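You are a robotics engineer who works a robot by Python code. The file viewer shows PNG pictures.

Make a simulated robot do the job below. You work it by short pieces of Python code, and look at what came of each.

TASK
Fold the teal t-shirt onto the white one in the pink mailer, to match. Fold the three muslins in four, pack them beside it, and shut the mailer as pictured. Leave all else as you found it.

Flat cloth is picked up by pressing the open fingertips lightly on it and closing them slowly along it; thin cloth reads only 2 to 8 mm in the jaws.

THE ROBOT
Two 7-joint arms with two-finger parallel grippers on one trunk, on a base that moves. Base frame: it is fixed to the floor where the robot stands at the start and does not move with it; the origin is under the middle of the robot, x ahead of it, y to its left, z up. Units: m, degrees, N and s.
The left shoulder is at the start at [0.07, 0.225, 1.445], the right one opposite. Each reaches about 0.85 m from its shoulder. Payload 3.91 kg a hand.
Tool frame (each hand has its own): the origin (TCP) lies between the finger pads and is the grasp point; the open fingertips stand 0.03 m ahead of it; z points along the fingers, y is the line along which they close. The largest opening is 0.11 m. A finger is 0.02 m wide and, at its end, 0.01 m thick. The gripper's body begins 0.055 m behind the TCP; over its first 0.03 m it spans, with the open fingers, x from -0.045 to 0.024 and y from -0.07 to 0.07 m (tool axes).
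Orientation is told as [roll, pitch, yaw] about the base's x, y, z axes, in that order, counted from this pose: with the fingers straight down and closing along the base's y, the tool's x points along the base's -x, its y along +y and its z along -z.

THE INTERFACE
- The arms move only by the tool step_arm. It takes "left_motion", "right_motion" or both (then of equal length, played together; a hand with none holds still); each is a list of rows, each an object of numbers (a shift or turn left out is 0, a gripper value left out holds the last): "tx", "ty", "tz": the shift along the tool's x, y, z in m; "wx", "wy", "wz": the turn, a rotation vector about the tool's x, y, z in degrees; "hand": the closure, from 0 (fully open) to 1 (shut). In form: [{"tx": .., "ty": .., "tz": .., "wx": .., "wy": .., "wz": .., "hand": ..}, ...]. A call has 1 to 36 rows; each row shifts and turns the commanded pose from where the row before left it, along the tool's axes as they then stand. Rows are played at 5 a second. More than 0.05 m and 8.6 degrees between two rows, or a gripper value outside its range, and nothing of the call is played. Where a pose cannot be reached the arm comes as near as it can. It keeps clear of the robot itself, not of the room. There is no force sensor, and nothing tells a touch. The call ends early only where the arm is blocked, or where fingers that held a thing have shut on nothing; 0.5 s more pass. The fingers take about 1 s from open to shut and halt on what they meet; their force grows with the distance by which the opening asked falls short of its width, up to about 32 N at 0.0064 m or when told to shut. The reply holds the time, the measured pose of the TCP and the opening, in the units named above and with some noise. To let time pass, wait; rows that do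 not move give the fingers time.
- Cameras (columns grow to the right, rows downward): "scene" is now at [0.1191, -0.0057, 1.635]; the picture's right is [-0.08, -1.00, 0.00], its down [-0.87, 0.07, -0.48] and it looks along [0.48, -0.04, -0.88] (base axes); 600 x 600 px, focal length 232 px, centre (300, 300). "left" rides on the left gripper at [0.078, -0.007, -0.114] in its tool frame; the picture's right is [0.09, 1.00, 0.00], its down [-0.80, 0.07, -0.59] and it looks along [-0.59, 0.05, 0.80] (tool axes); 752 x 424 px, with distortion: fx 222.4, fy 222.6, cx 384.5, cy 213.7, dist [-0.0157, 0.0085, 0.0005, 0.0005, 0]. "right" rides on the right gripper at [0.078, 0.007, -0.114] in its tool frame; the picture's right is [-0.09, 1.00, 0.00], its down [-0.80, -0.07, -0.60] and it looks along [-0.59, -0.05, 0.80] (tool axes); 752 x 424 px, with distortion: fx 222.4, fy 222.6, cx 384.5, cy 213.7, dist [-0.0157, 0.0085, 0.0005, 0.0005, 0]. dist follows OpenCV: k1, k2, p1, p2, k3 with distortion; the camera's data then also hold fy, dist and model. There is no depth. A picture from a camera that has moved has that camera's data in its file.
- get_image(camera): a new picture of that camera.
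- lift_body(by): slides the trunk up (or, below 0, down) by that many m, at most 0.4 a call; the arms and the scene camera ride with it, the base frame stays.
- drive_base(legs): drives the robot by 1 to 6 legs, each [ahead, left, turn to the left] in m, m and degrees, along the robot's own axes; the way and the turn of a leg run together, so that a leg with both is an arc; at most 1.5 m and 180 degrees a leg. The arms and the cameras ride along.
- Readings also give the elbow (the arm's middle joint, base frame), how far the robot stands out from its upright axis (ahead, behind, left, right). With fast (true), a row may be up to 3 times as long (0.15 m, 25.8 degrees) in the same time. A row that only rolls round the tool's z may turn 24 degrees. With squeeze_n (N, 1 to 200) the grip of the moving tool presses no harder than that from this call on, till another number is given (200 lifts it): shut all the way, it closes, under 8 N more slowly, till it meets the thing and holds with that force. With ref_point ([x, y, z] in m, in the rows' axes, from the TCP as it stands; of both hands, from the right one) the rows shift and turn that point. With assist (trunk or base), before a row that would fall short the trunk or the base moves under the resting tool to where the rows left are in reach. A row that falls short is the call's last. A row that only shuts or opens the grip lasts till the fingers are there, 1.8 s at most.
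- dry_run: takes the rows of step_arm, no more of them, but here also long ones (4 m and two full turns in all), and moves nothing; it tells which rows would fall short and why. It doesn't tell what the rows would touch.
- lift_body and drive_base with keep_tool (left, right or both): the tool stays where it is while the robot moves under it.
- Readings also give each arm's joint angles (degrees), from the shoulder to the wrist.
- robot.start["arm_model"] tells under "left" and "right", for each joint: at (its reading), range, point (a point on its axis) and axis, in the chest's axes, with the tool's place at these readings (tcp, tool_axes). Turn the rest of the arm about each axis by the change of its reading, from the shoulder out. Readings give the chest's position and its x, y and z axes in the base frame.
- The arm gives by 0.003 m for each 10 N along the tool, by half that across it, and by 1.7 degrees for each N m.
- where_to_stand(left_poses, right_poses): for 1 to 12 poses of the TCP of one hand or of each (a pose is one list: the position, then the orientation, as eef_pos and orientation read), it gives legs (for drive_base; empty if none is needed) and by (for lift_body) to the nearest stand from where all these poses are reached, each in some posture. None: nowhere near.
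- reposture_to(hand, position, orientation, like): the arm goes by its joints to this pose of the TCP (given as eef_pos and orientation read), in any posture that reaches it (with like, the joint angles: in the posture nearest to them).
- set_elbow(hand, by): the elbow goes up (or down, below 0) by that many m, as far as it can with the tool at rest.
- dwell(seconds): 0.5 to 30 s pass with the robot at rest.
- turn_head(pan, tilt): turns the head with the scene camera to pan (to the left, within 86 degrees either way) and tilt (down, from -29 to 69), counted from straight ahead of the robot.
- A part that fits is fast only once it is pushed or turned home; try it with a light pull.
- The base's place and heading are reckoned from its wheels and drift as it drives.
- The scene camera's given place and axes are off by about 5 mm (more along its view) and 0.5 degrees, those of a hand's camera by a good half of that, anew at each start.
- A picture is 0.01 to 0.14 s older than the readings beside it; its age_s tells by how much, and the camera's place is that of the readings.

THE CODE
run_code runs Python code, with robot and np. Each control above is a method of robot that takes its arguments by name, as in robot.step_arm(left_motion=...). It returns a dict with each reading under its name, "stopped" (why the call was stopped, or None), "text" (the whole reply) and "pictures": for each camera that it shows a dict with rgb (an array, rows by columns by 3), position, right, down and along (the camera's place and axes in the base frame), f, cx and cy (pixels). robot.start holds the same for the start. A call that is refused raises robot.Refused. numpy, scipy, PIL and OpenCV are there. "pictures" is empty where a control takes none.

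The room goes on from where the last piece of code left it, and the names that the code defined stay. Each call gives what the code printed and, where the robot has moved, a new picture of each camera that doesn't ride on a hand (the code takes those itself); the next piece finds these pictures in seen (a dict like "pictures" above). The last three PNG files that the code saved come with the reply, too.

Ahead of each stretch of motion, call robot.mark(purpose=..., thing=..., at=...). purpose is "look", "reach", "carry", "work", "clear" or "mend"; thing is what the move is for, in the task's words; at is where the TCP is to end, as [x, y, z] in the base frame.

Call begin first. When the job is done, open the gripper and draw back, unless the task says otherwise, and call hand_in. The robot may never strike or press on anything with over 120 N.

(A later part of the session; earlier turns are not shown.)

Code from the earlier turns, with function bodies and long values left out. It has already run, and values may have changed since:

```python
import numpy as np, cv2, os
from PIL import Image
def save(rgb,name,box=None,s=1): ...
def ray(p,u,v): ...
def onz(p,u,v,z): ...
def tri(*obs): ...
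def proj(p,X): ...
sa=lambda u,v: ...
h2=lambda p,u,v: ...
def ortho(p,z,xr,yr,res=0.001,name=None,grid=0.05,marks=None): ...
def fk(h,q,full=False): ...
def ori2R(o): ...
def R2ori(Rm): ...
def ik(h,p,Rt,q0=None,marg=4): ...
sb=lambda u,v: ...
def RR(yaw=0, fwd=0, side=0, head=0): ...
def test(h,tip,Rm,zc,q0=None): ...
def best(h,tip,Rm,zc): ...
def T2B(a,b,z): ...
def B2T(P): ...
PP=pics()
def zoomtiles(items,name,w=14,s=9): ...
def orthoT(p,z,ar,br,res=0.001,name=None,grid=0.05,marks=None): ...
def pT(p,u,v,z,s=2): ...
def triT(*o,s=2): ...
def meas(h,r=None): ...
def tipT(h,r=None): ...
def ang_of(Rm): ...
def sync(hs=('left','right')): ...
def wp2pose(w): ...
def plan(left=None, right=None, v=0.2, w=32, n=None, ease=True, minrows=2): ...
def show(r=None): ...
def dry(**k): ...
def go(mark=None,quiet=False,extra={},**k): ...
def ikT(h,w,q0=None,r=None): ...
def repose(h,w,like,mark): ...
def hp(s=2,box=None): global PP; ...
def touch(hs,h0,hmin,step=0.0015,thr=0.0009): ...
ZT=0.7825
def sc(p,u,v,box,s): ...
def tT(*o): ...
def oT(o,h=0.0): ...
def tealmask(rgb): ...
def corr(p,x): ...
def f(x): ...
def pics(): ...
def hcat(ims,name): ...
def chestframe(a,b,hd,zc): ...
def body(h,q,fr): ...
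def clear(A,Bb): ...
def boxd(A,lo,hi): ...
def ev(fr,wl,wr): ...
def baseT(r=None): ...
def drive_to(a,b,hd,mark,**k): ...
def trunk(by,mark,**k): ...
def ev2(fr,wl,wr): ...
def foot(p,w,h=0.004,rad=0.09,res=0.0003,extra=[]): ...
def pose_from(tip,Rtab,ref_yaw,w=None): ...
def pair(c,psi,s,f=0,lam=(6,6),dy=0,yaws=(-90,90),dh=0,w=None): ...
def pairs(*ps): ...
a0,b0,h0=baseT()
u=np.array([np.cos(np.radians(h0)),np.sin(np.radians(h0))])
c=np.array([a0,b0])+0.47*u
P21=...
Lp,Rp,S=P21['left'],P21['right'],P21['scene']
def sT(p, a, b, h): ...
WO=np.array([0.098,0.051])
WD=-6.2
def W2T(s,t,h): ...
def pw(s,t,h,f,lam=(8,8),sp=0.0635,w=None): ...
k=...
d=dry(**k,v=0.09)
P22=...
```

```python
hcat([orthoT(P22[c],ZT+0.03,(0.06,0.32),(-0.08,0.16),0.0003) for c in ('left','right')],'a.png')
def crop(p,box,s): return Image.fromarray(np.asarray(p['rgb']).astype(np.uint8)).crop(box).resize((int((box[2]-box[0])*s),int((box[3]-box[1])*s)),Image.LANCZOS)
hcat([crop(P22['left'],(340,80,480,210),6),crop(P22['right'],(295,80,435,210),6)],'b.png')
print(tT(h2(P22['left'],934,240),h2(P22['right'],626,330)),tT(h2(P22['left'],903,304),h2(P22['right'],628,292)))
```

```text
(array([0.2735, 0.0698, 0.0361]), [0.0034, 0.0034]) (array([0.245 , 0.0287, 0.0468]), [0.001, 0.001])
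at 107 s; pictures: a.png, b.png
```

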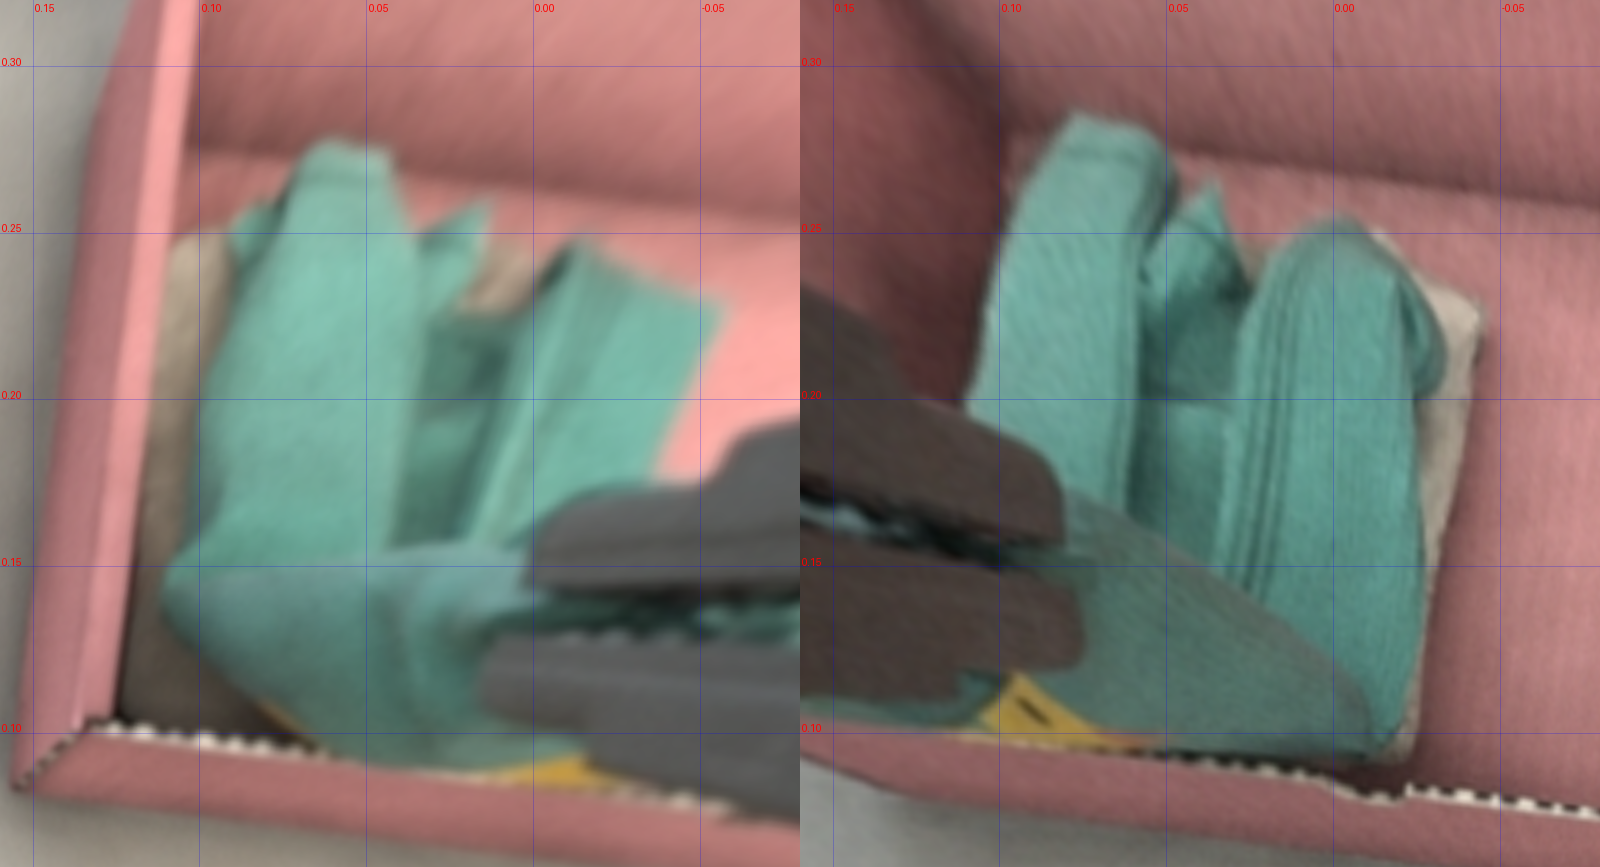

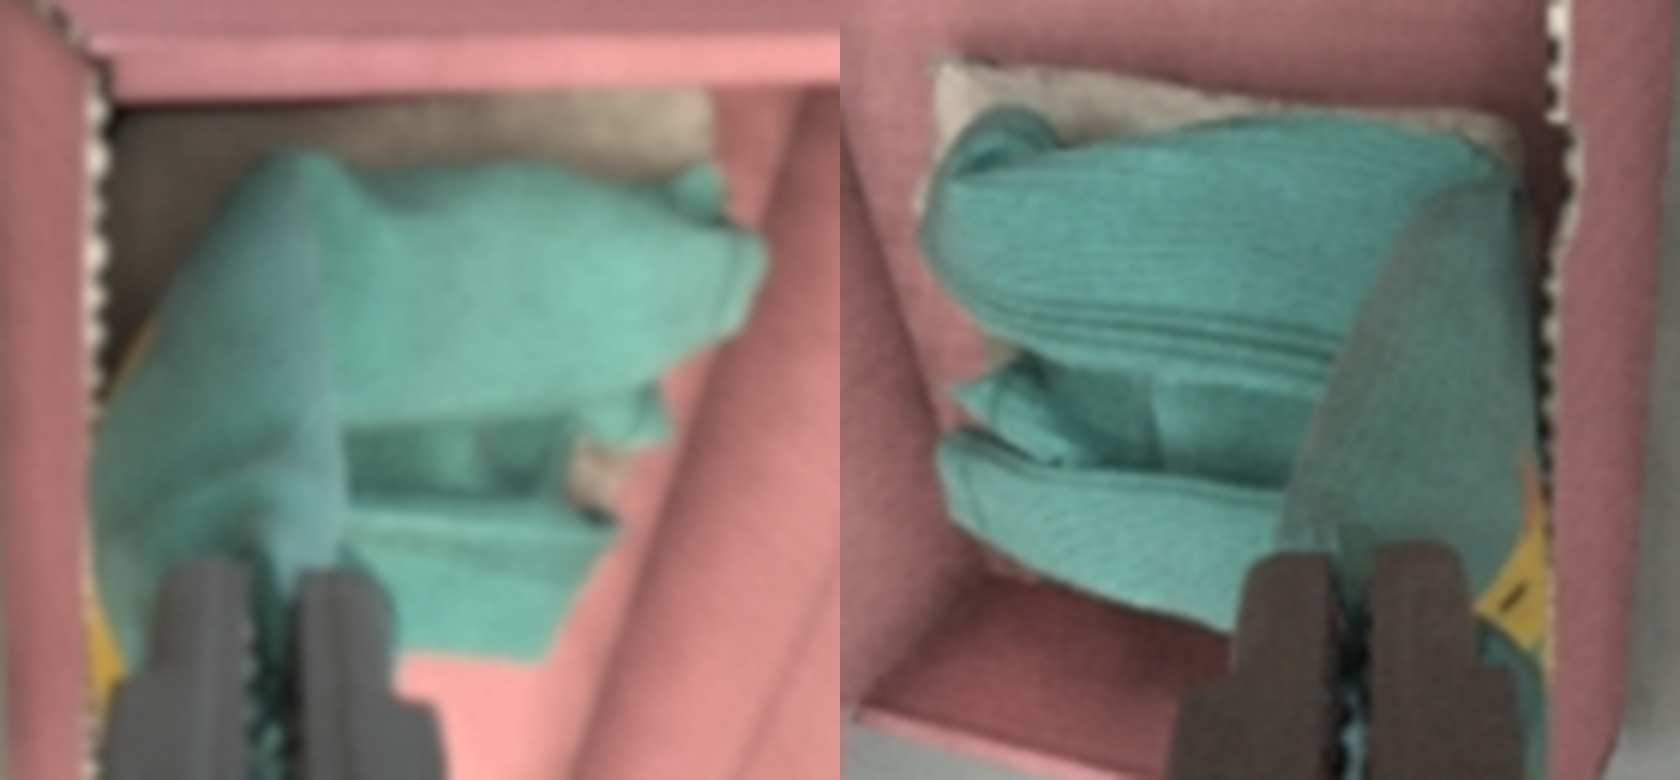

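```python
k=pairs(pw(0.03,0,0.25,28),pw(0.10,0,0.33,35),pw(0.15,0,0.385,40))
k['left'][-1][2]-=0.004; k['right'][-1][2]+=0.004
d=dry(**k,v=0.13)
if 'every row' in d['text']:
    go(**k,v=0.13,mark=('mend','teal t-shirt'))
    P23=hp(); save(PP['scene']['rgb'],'a.png',(240,230,340,350),10)
```

```text
rows 12 every row is in reach
L tip [0.2544 0.0963 0.3811] cmd [0.254  0.0979 0.381 ] ang [-94.9  39.  -11.9] w 0.0047 q [  6   9 -26 122   6 -85 -69]
R tip [ 0.2405 -0.0301  0.389 ] cmd [ 0.2403 -0.0283  0.389 ] ang [85.2 40.6  4.2] w 0.0031 q [ 103   33 -111  118  -57  -35   75]
t 109.7 chest [0.1477, 0.0564, 1.4437] stopped None
at 110 s; pictures: scene, l.png, r.png, a.png
```

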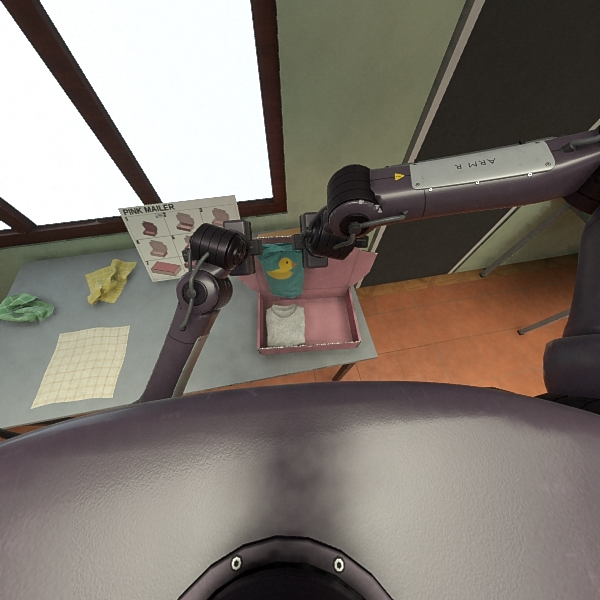

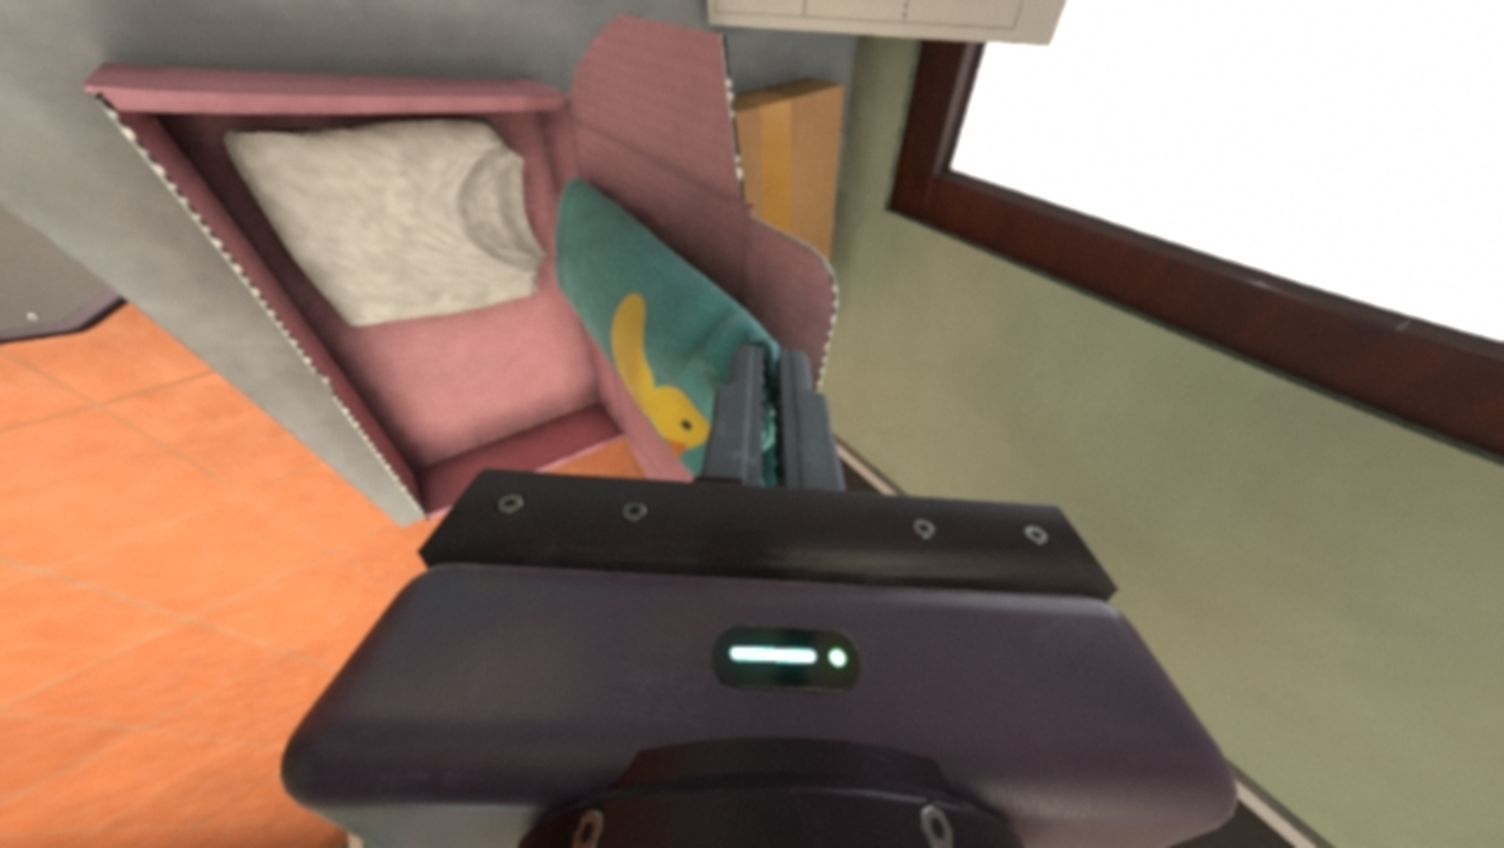

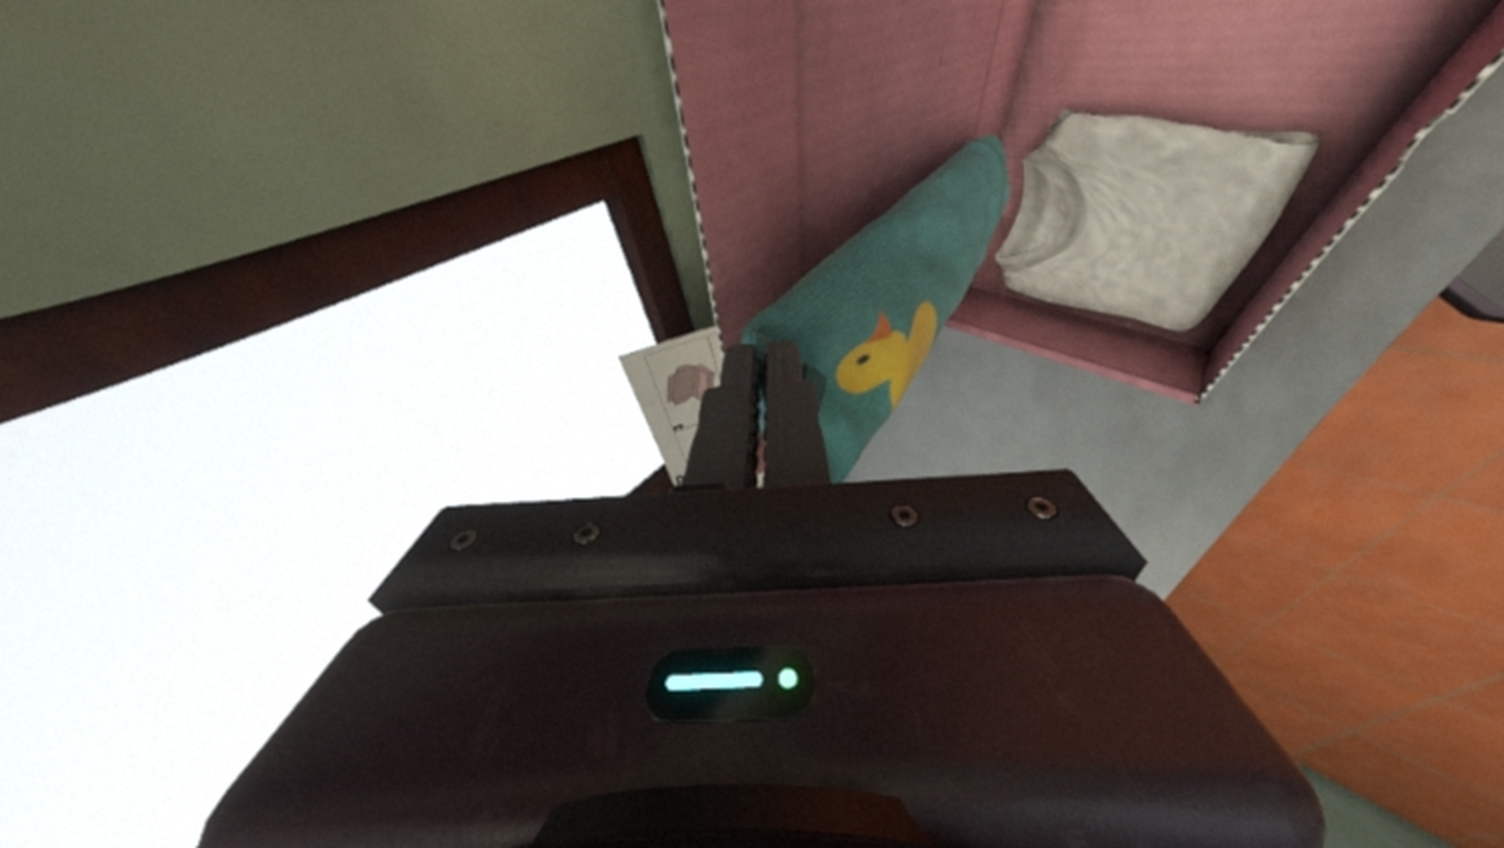

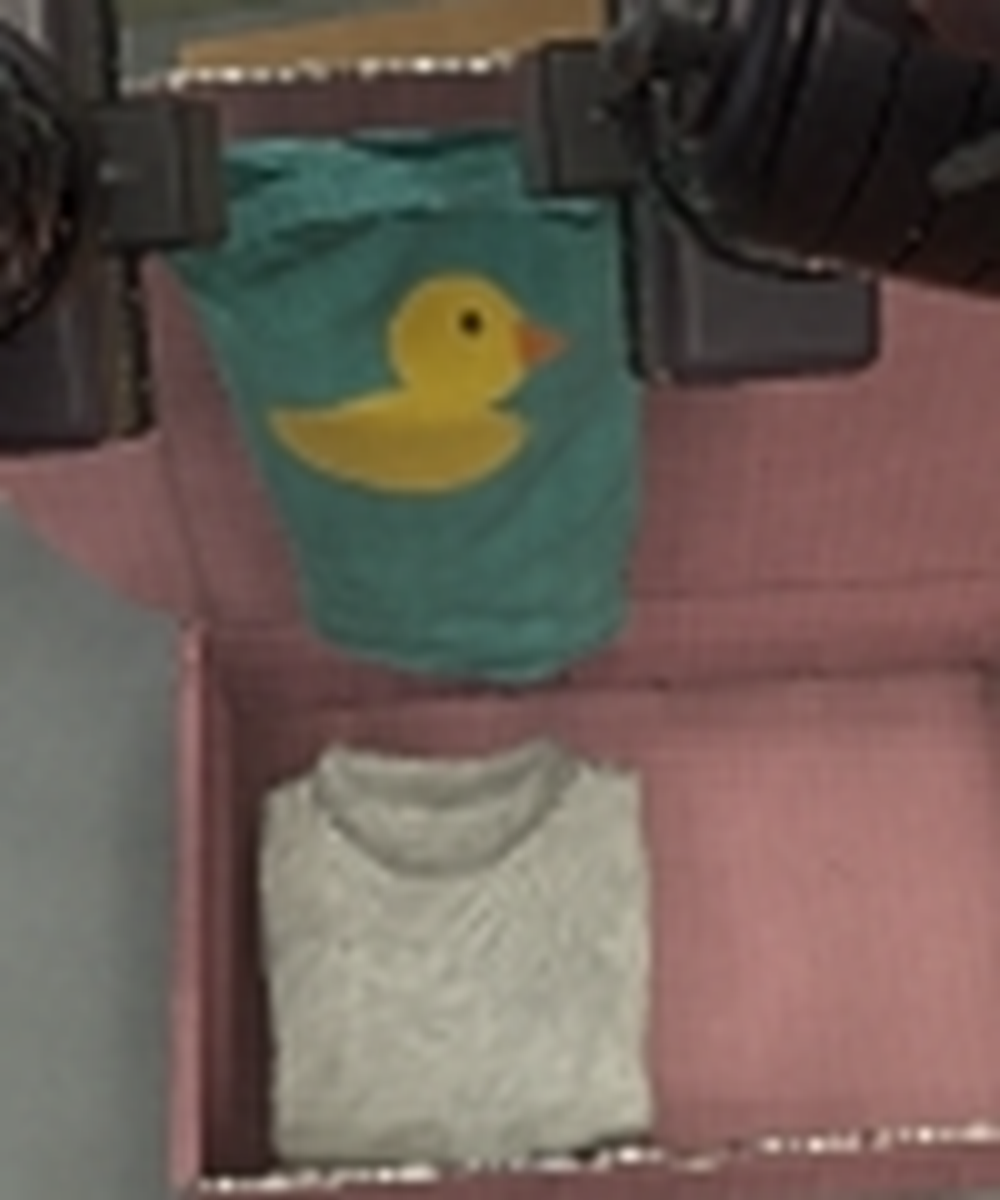

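```python
def T2W(p):
    c,sn=np.cos(np.radians(WD)),np.sin(np.radians(WD)); d=np.array(p[:2])-WO; return np.array([d[0]*c+d[1]*sn,-d[0]*sn+d[1]*c,p[2]]).round(4)
S=P23['scene']; bx=(240,230)
for o in ([h2(P23['right'],995,137),sc(S,612,650,bx,10)],[h2(P23['left'],577,178),sc(S,322,638,bx,10)],[h2(P23['left'],557,250),h2(P23['right'],1008,180),sc(S,510,685,bx,10)],[h2(P23['left'],686,425),h2(P23['right'],863,359)]):
    t,e=tT(*o); print(T2W(t),e)
print('white collar',T2W(tT(h2(P23['left'],525,160),h2(P23['right'],996,258))[0]),T2W(tT(h2(P23['left'],546,255),h2(P23['right'],1024,157))[0]))
print('white sh',T2W(tT(h2(P23['left'],535,292),h2(P23['right'],1066,111))[0]))
hcat([crop(P23['left'],(255,70,395,210),6),crop(P23['right'],(400,50,540,190),6)],'b.png')
```

```text
[ 0.1866 -0.0664  0.0645] [0.0007, 0.0007]
[0.1945 0.0423 0.0801] [0.0027, 0.0027]
[ 0.1783 -0.0283  0.046 ] [0.0015, 0.0049, 0.0054]
[ 0.1516 -0.022   0.3154] [0.0004, 0.0004]
white collar [0.1731 0.0429 0.0271] [ 0.1737 -0.0421  0.0174]
white sh [ 0.1532 -0.0756  0.0183]
at 110 s; pictures: b.png
```

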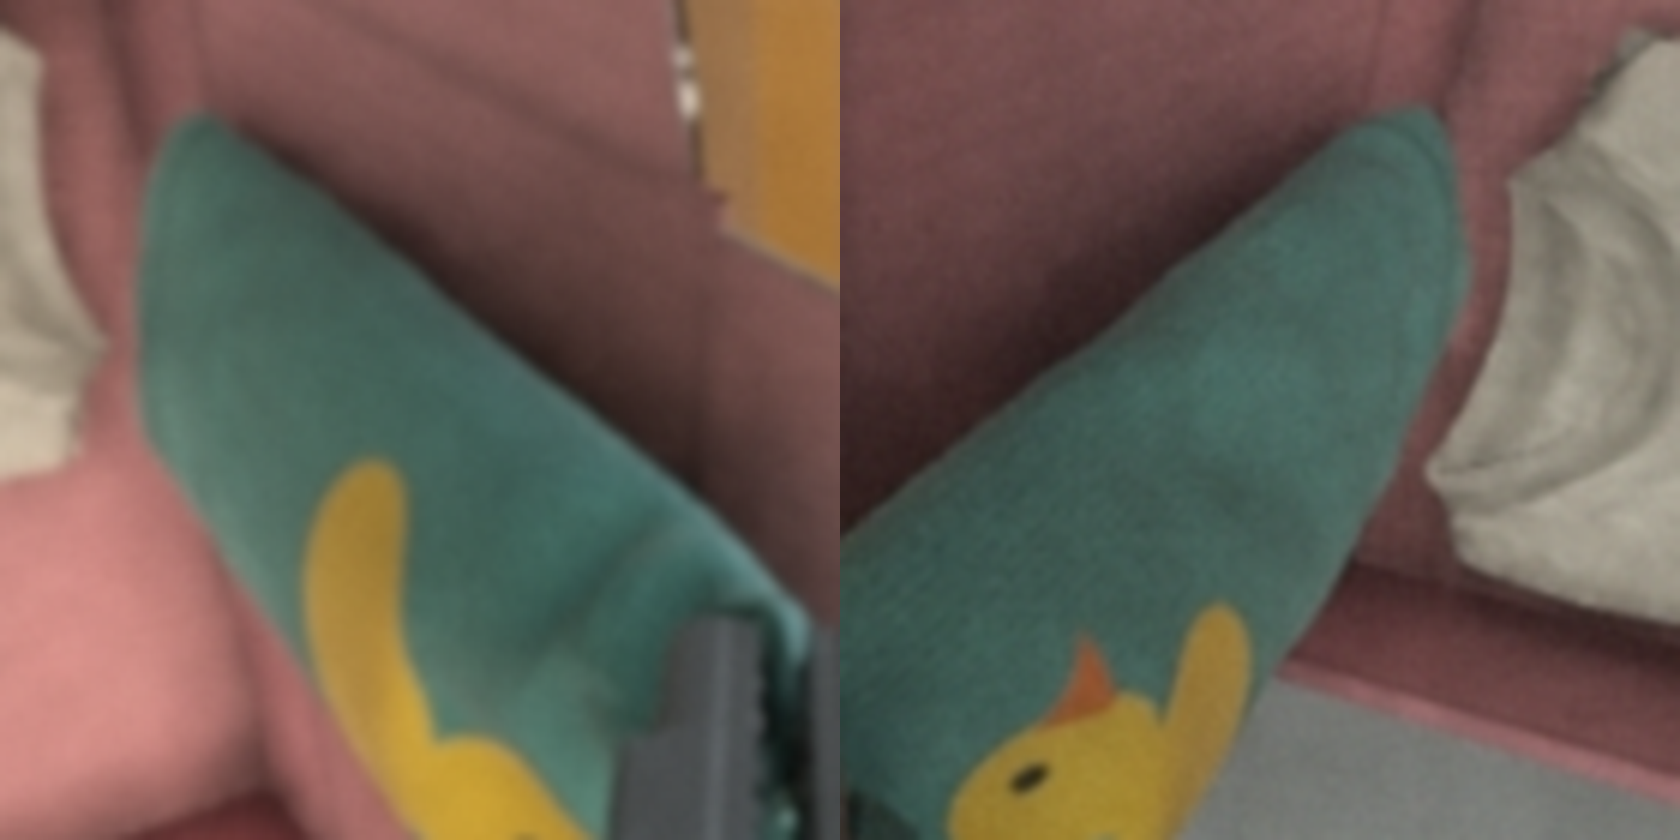

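```python
k=pairs(pw(0.152,0.005,0.345,39),pw(0.115,0.007,0.326,36),pw(0.075,0.006,0.302,33),pw(0.02,0.003,0.25,28),pw(-0.028,0,0.19,24))
for i,dz in enumerate((0.004,0.004,0.004,0.004,0.004)): k['left'][i][2]-=dz; k['right'][i][2]+=dz
d=dry(**k,v=0.08)
if 'every row' in d['text']:
    go(**k,v=0.08,mark=('work','teal t-shirt'))
    P24=pics()
    hcat([orthoT(P24[c],ZT+0.03,(0.06,0.32),(-0.08,0.16),0.0004) for c in ('left','right','scene')],'a.png')
    hcat([crop(P24['left'],(340,80,480,210),6),crop(P24['right'],(295,80,435,210),6)],'b.png')
```

```text
rows 19 every row is in reach
L tip [0.0769 0.1165 0.1861] cmd [0.077  0.1172 0.186 ] ang [-95.9  22.9 -10.6] w 0.0047 q [-20  24 -37 122  15 -68 -63]
R tip [ 0.0637 -0.0105  0.1939] cmd [ 0.0633 -0.0091  0.194 ] ang [84.3 24.7  5.5] w 0.0031 q [  81   27 -126  120  -43  -49   77]
t 115.2 chest [0.1465, 0.0569, 1.4436] stopped None
at 115 s; pictures: scene, a.png, b.png
```

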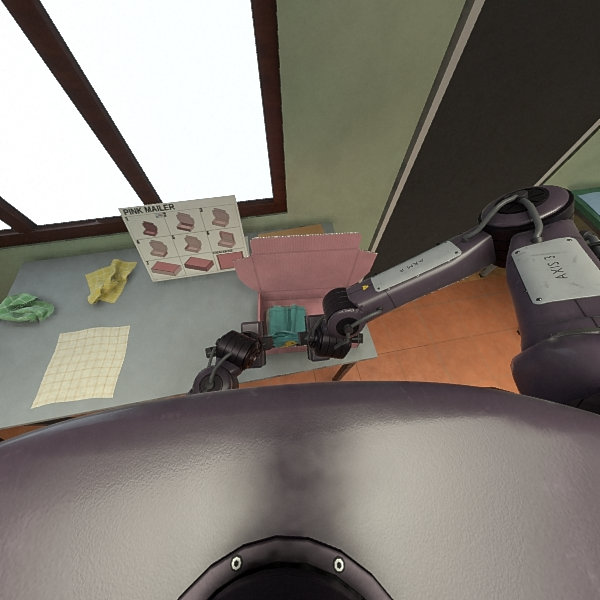

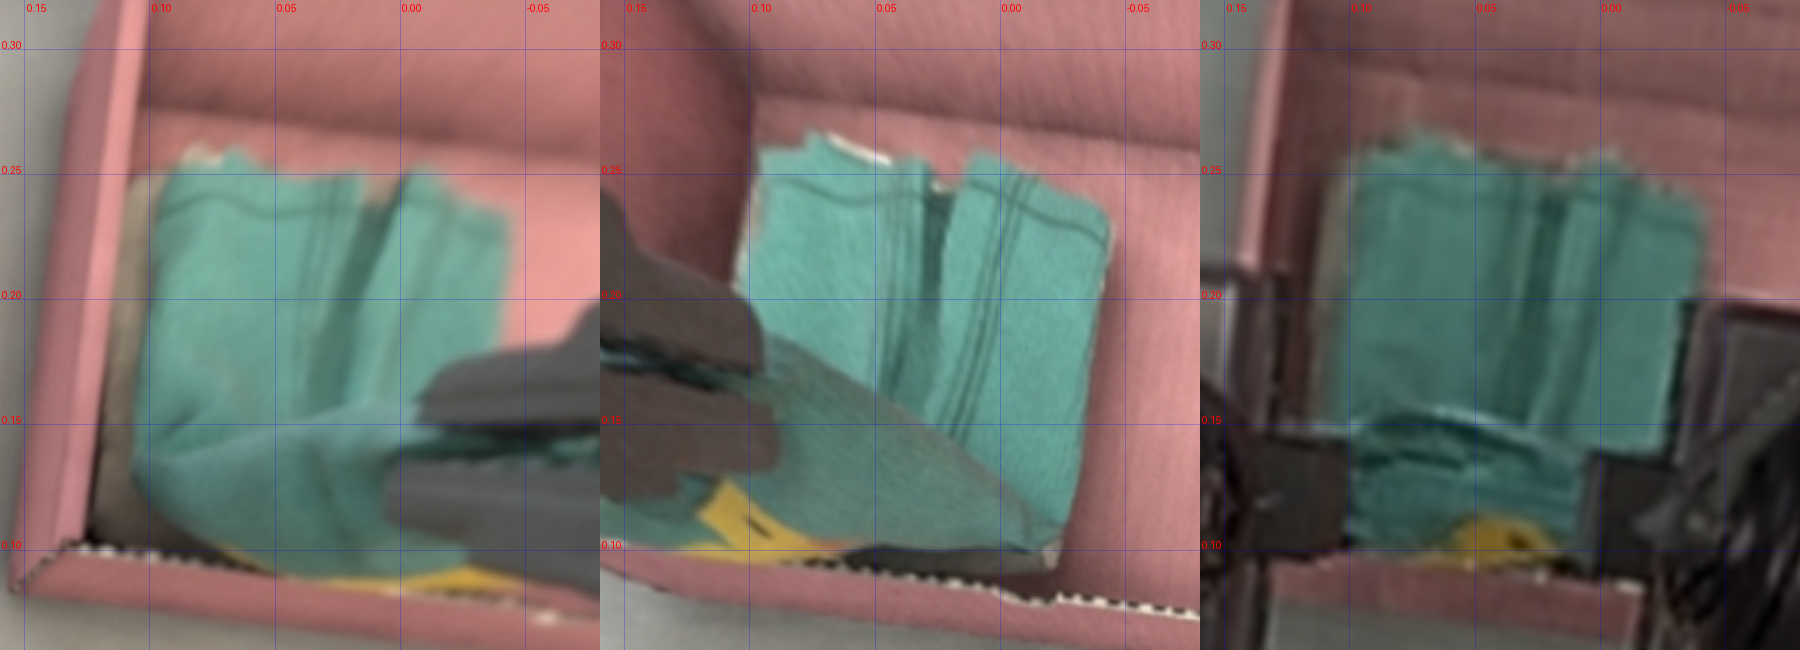

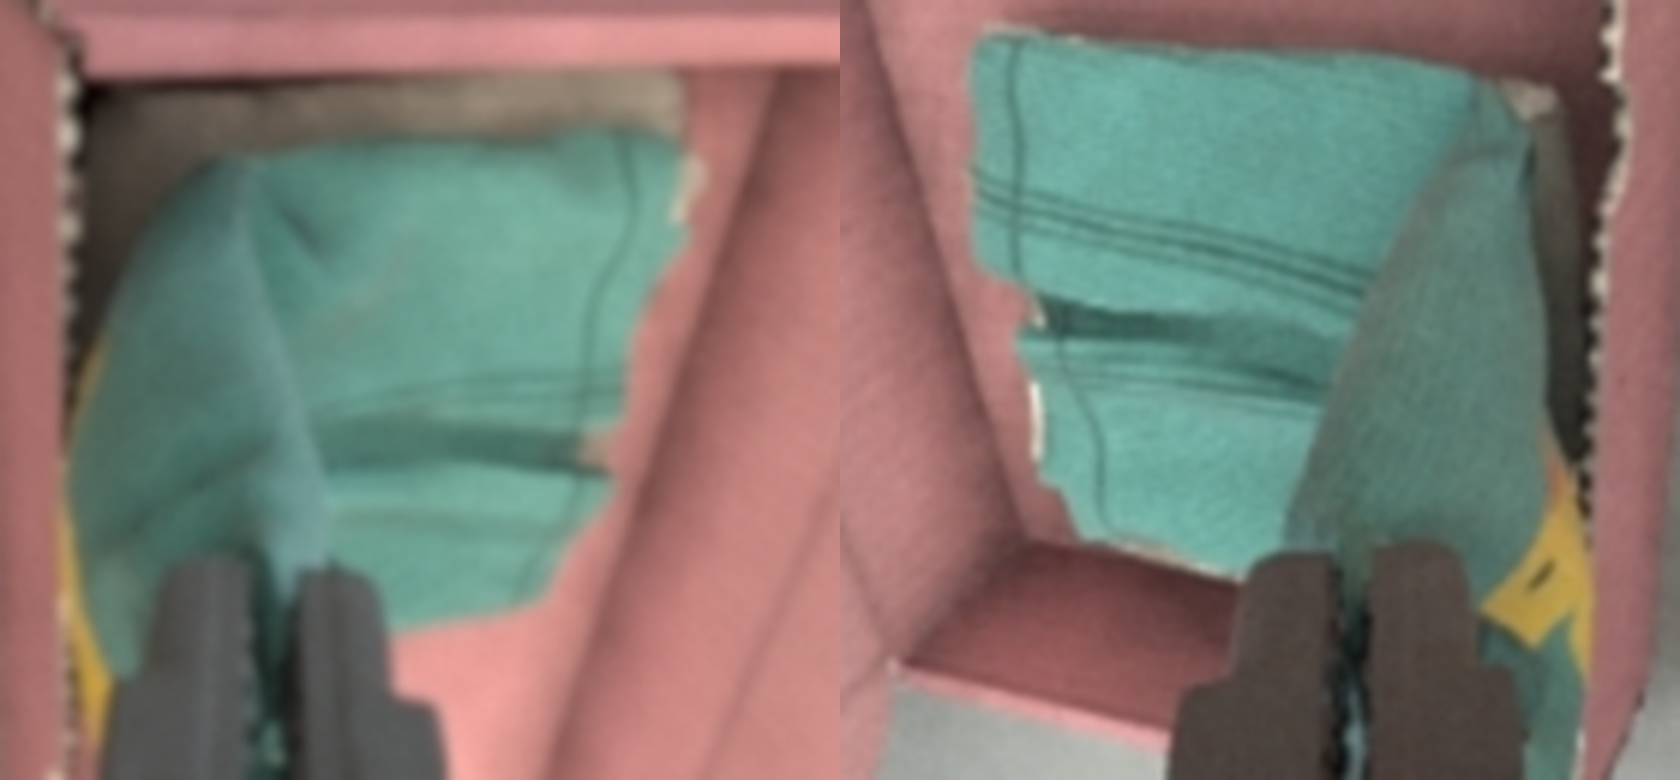

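```python
k=pairs(pw(-0.034,0.002,0.172,24),pw(0.02,0.002,0.163,21),pw(0.078,0.001,0.132,17),pw(0.116,0,0.085,14),pw(0.127,0,0.058,12))
for i,dz in enumerate((0.005,0.005,0.003,0.002,0.0)): k['left'][i][2]-=dz; k['right'][i][2]+=dz
for i,dz in enumerate((0,0,0.002,0.003,0.003)): k['left'][i][0]-=dz; k['right'][i][0]+=dz
d=dry(**k,v=0.08)
if 'every row' in d['text']:
    go(**k,v=0.08,mark=('work','teal t-shirt'))
    P25=pics()
    hcat([orthoT(P25[c],ZT+0.04,(0.06,0.32),(-0.08,0.16),0.0004) for c in ('left','right','scene')],'a.png')
    save(P25['left']['rgb'],'l.png',(150,0,600,260),3); save(P25['right']['rgb'],'r.png',(150,0,600,260),3)
```

```text
rows 16 every row is in reach
L tip [0.2285 0.0996 0.0577] cmd [0.2281 0.1004 0.058 ] ang [-96.3  11.   -9.2] w 0.0047 q [  7  -2 -15  71  -9 -64 -67]
R tip [ 0.2202 -0.0269  0.0578] cmd [ 0.2204 -0.0258  0.058 ] ang [83.9 13.   6.8] w 0.0031 q [  68   12 -123   64  -33  -10   53]
t 119.2 chest [0.1479, 0.0568, 1.4441] stopped None
at 119 s; pictures: scene, a.png, l.png, r.png
```

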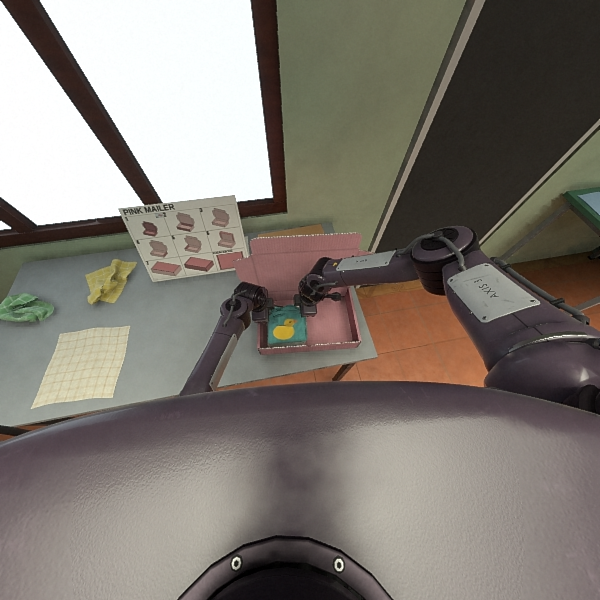

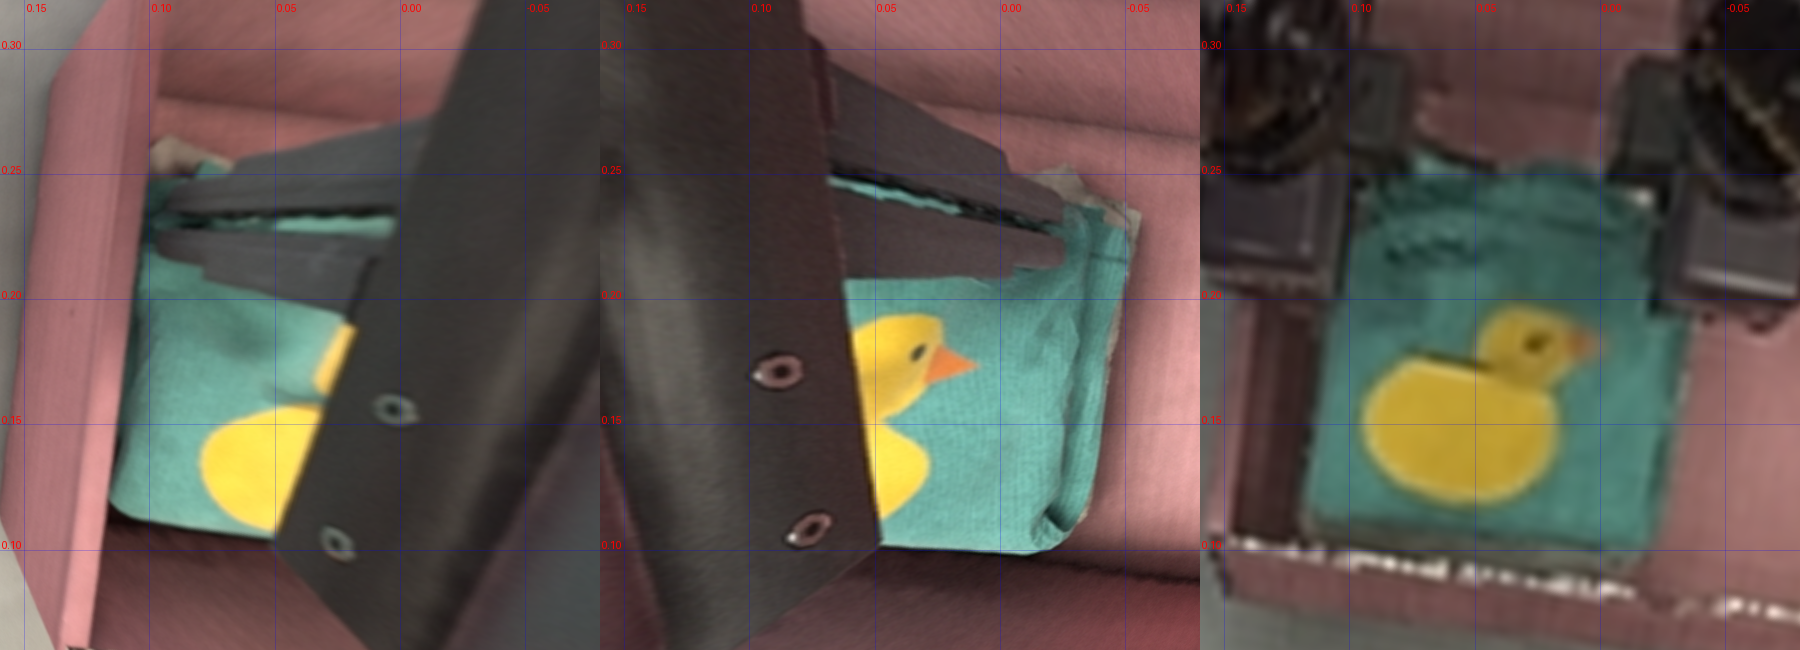

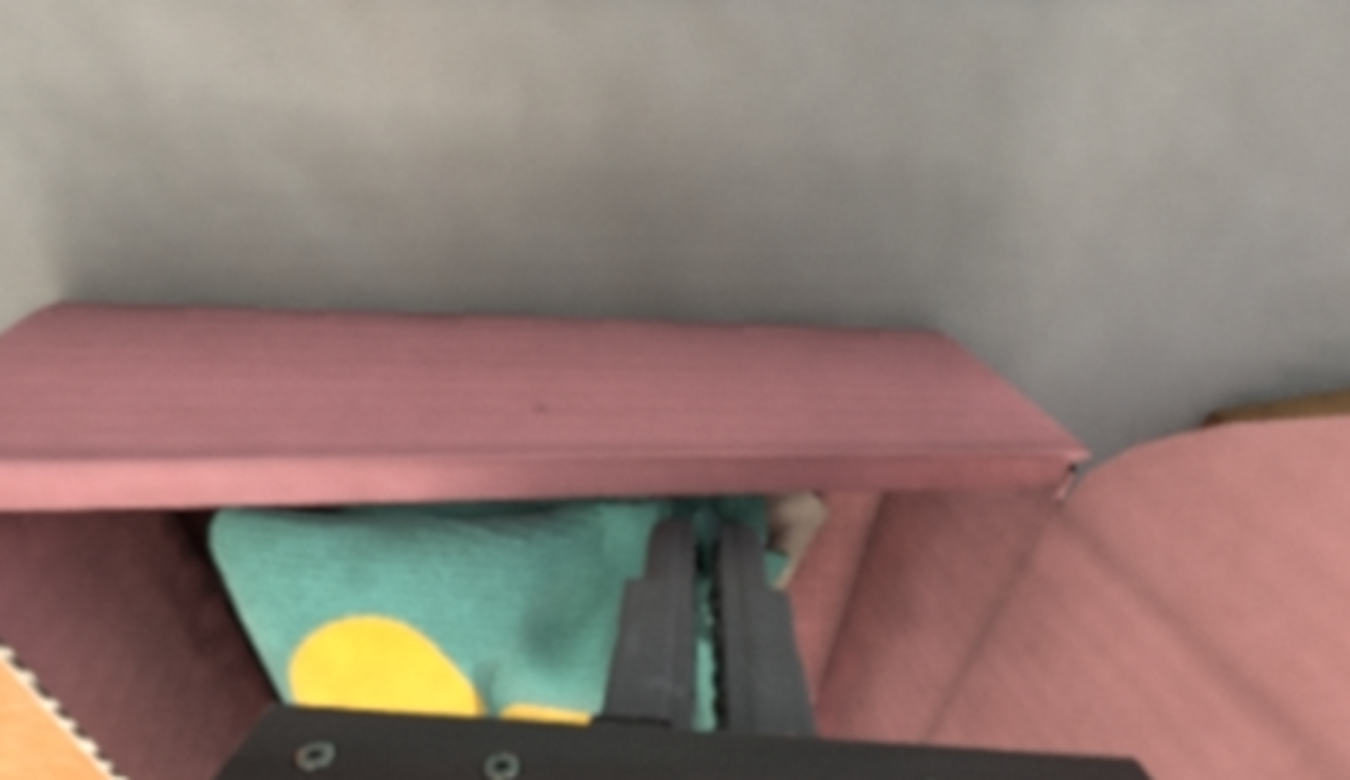

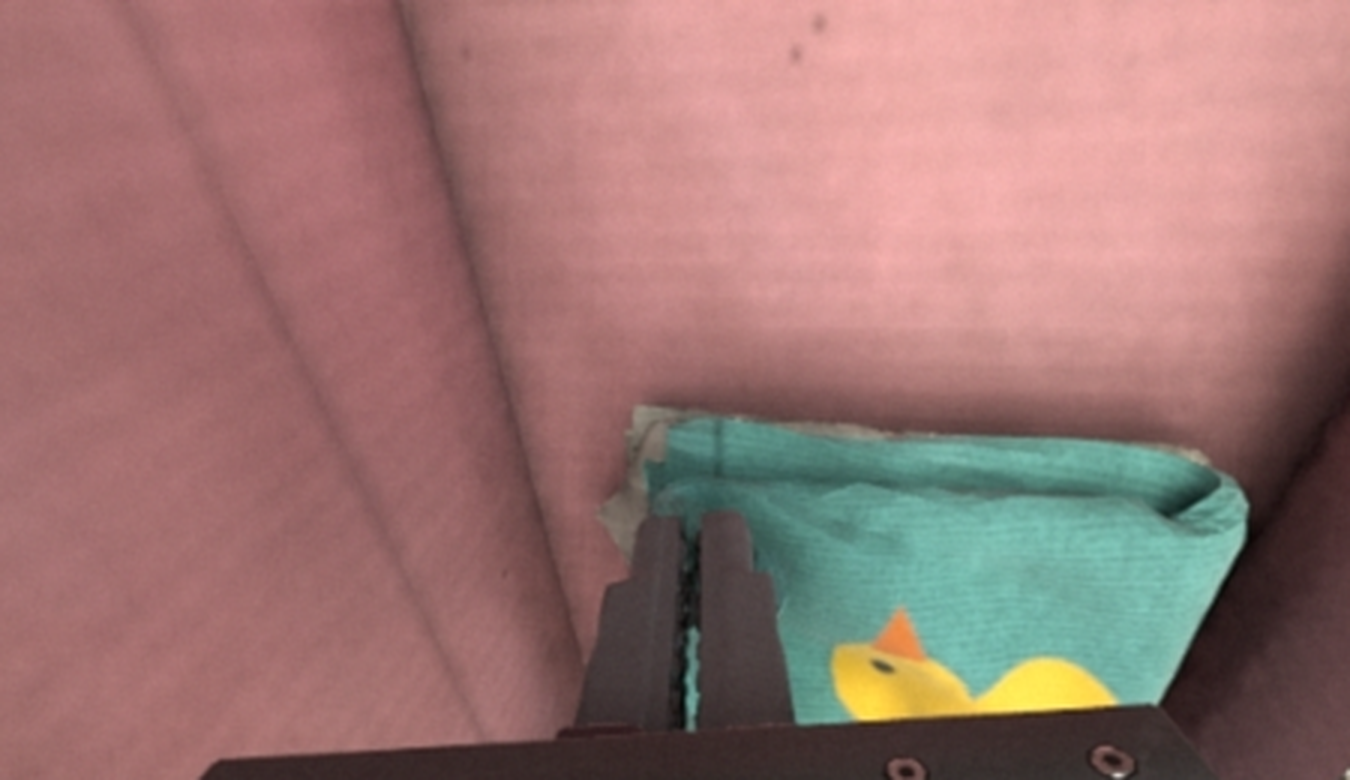

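```python
def skew(k,ds):
    for i in range(len(k['left'])): k['left'][i][0]-=ds; k['right'][i][0]+=ds
    return k
go(**skew(pairs(pw(0.134,0,0.051,15)),0.003),v=0.04,mark=('work','teal t-shirt'))
k=skew(pairs(pw(0.141,0,0.054,18,w=0.018),pw(0.146,0,0.075,20,w=0.028),pw(0.12,0,0.14,22,sp=0.075,w=0.03),pw(0.07,0.01,0.19,22,sp=0.11,w=0.03)),0.003)
d=dry(**k,v=0.08)
if 'every row' in d['text']:
    go(**k,v=0.08,mark=('clear','teal t-shirt'),n=18)
    P26=pics()
    hcat([orthoT(P26[c],ZT+0.042,(0.06,0.32),(-0.08,0.16),0.0004) for c in ('left','right','scene')],'a.png')
    save(P26['left']['rgb'],'l.png',(150,0,600,260),3); save(P26['right']['rgb'],'r.png',(150,0,600,260),3)
```

```text
L tip [0.2352 0.0989 0.0512] cmd [0.2351 0.0997 0.051 ] ang [-96.2  13.9  -9.5] w 0.0047 q [  7  -2 -16  69  -6 -60 -69]
R tip [ 0.2274 -0.0286  0.0515] cmd [ 0.2274 -0.0266  0.051 ] ang [84.  15.8  6.2] w 0.0031 q [  66   12 -124   63  -31  -12   52]
t 120.3 chest [0.1478, 0.0567, 1.4442] stopped None
rows 13 every row is in reach
L tip [0.1773 0.1625 0.1897] cmd [0.1776 0.1627 0.19  ] ang [-95.9  20.9 -10.4] w 0.0304 q [-15   0  -7 112 -14 -74 -70]
R tip [ 0.1594 -0.0576  0.1902] cmd [ 0.1598 -0.056   0.19  ] ang [84.4 22.6  5.5] w 0.0281 q [  84   34 -123  107  -38  -32   61]
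t 124.3 chest [0.1467, 0.0566, 1.4432] stopped None
at 124 s; pictures: scene, a.png, l.png, r.png
```

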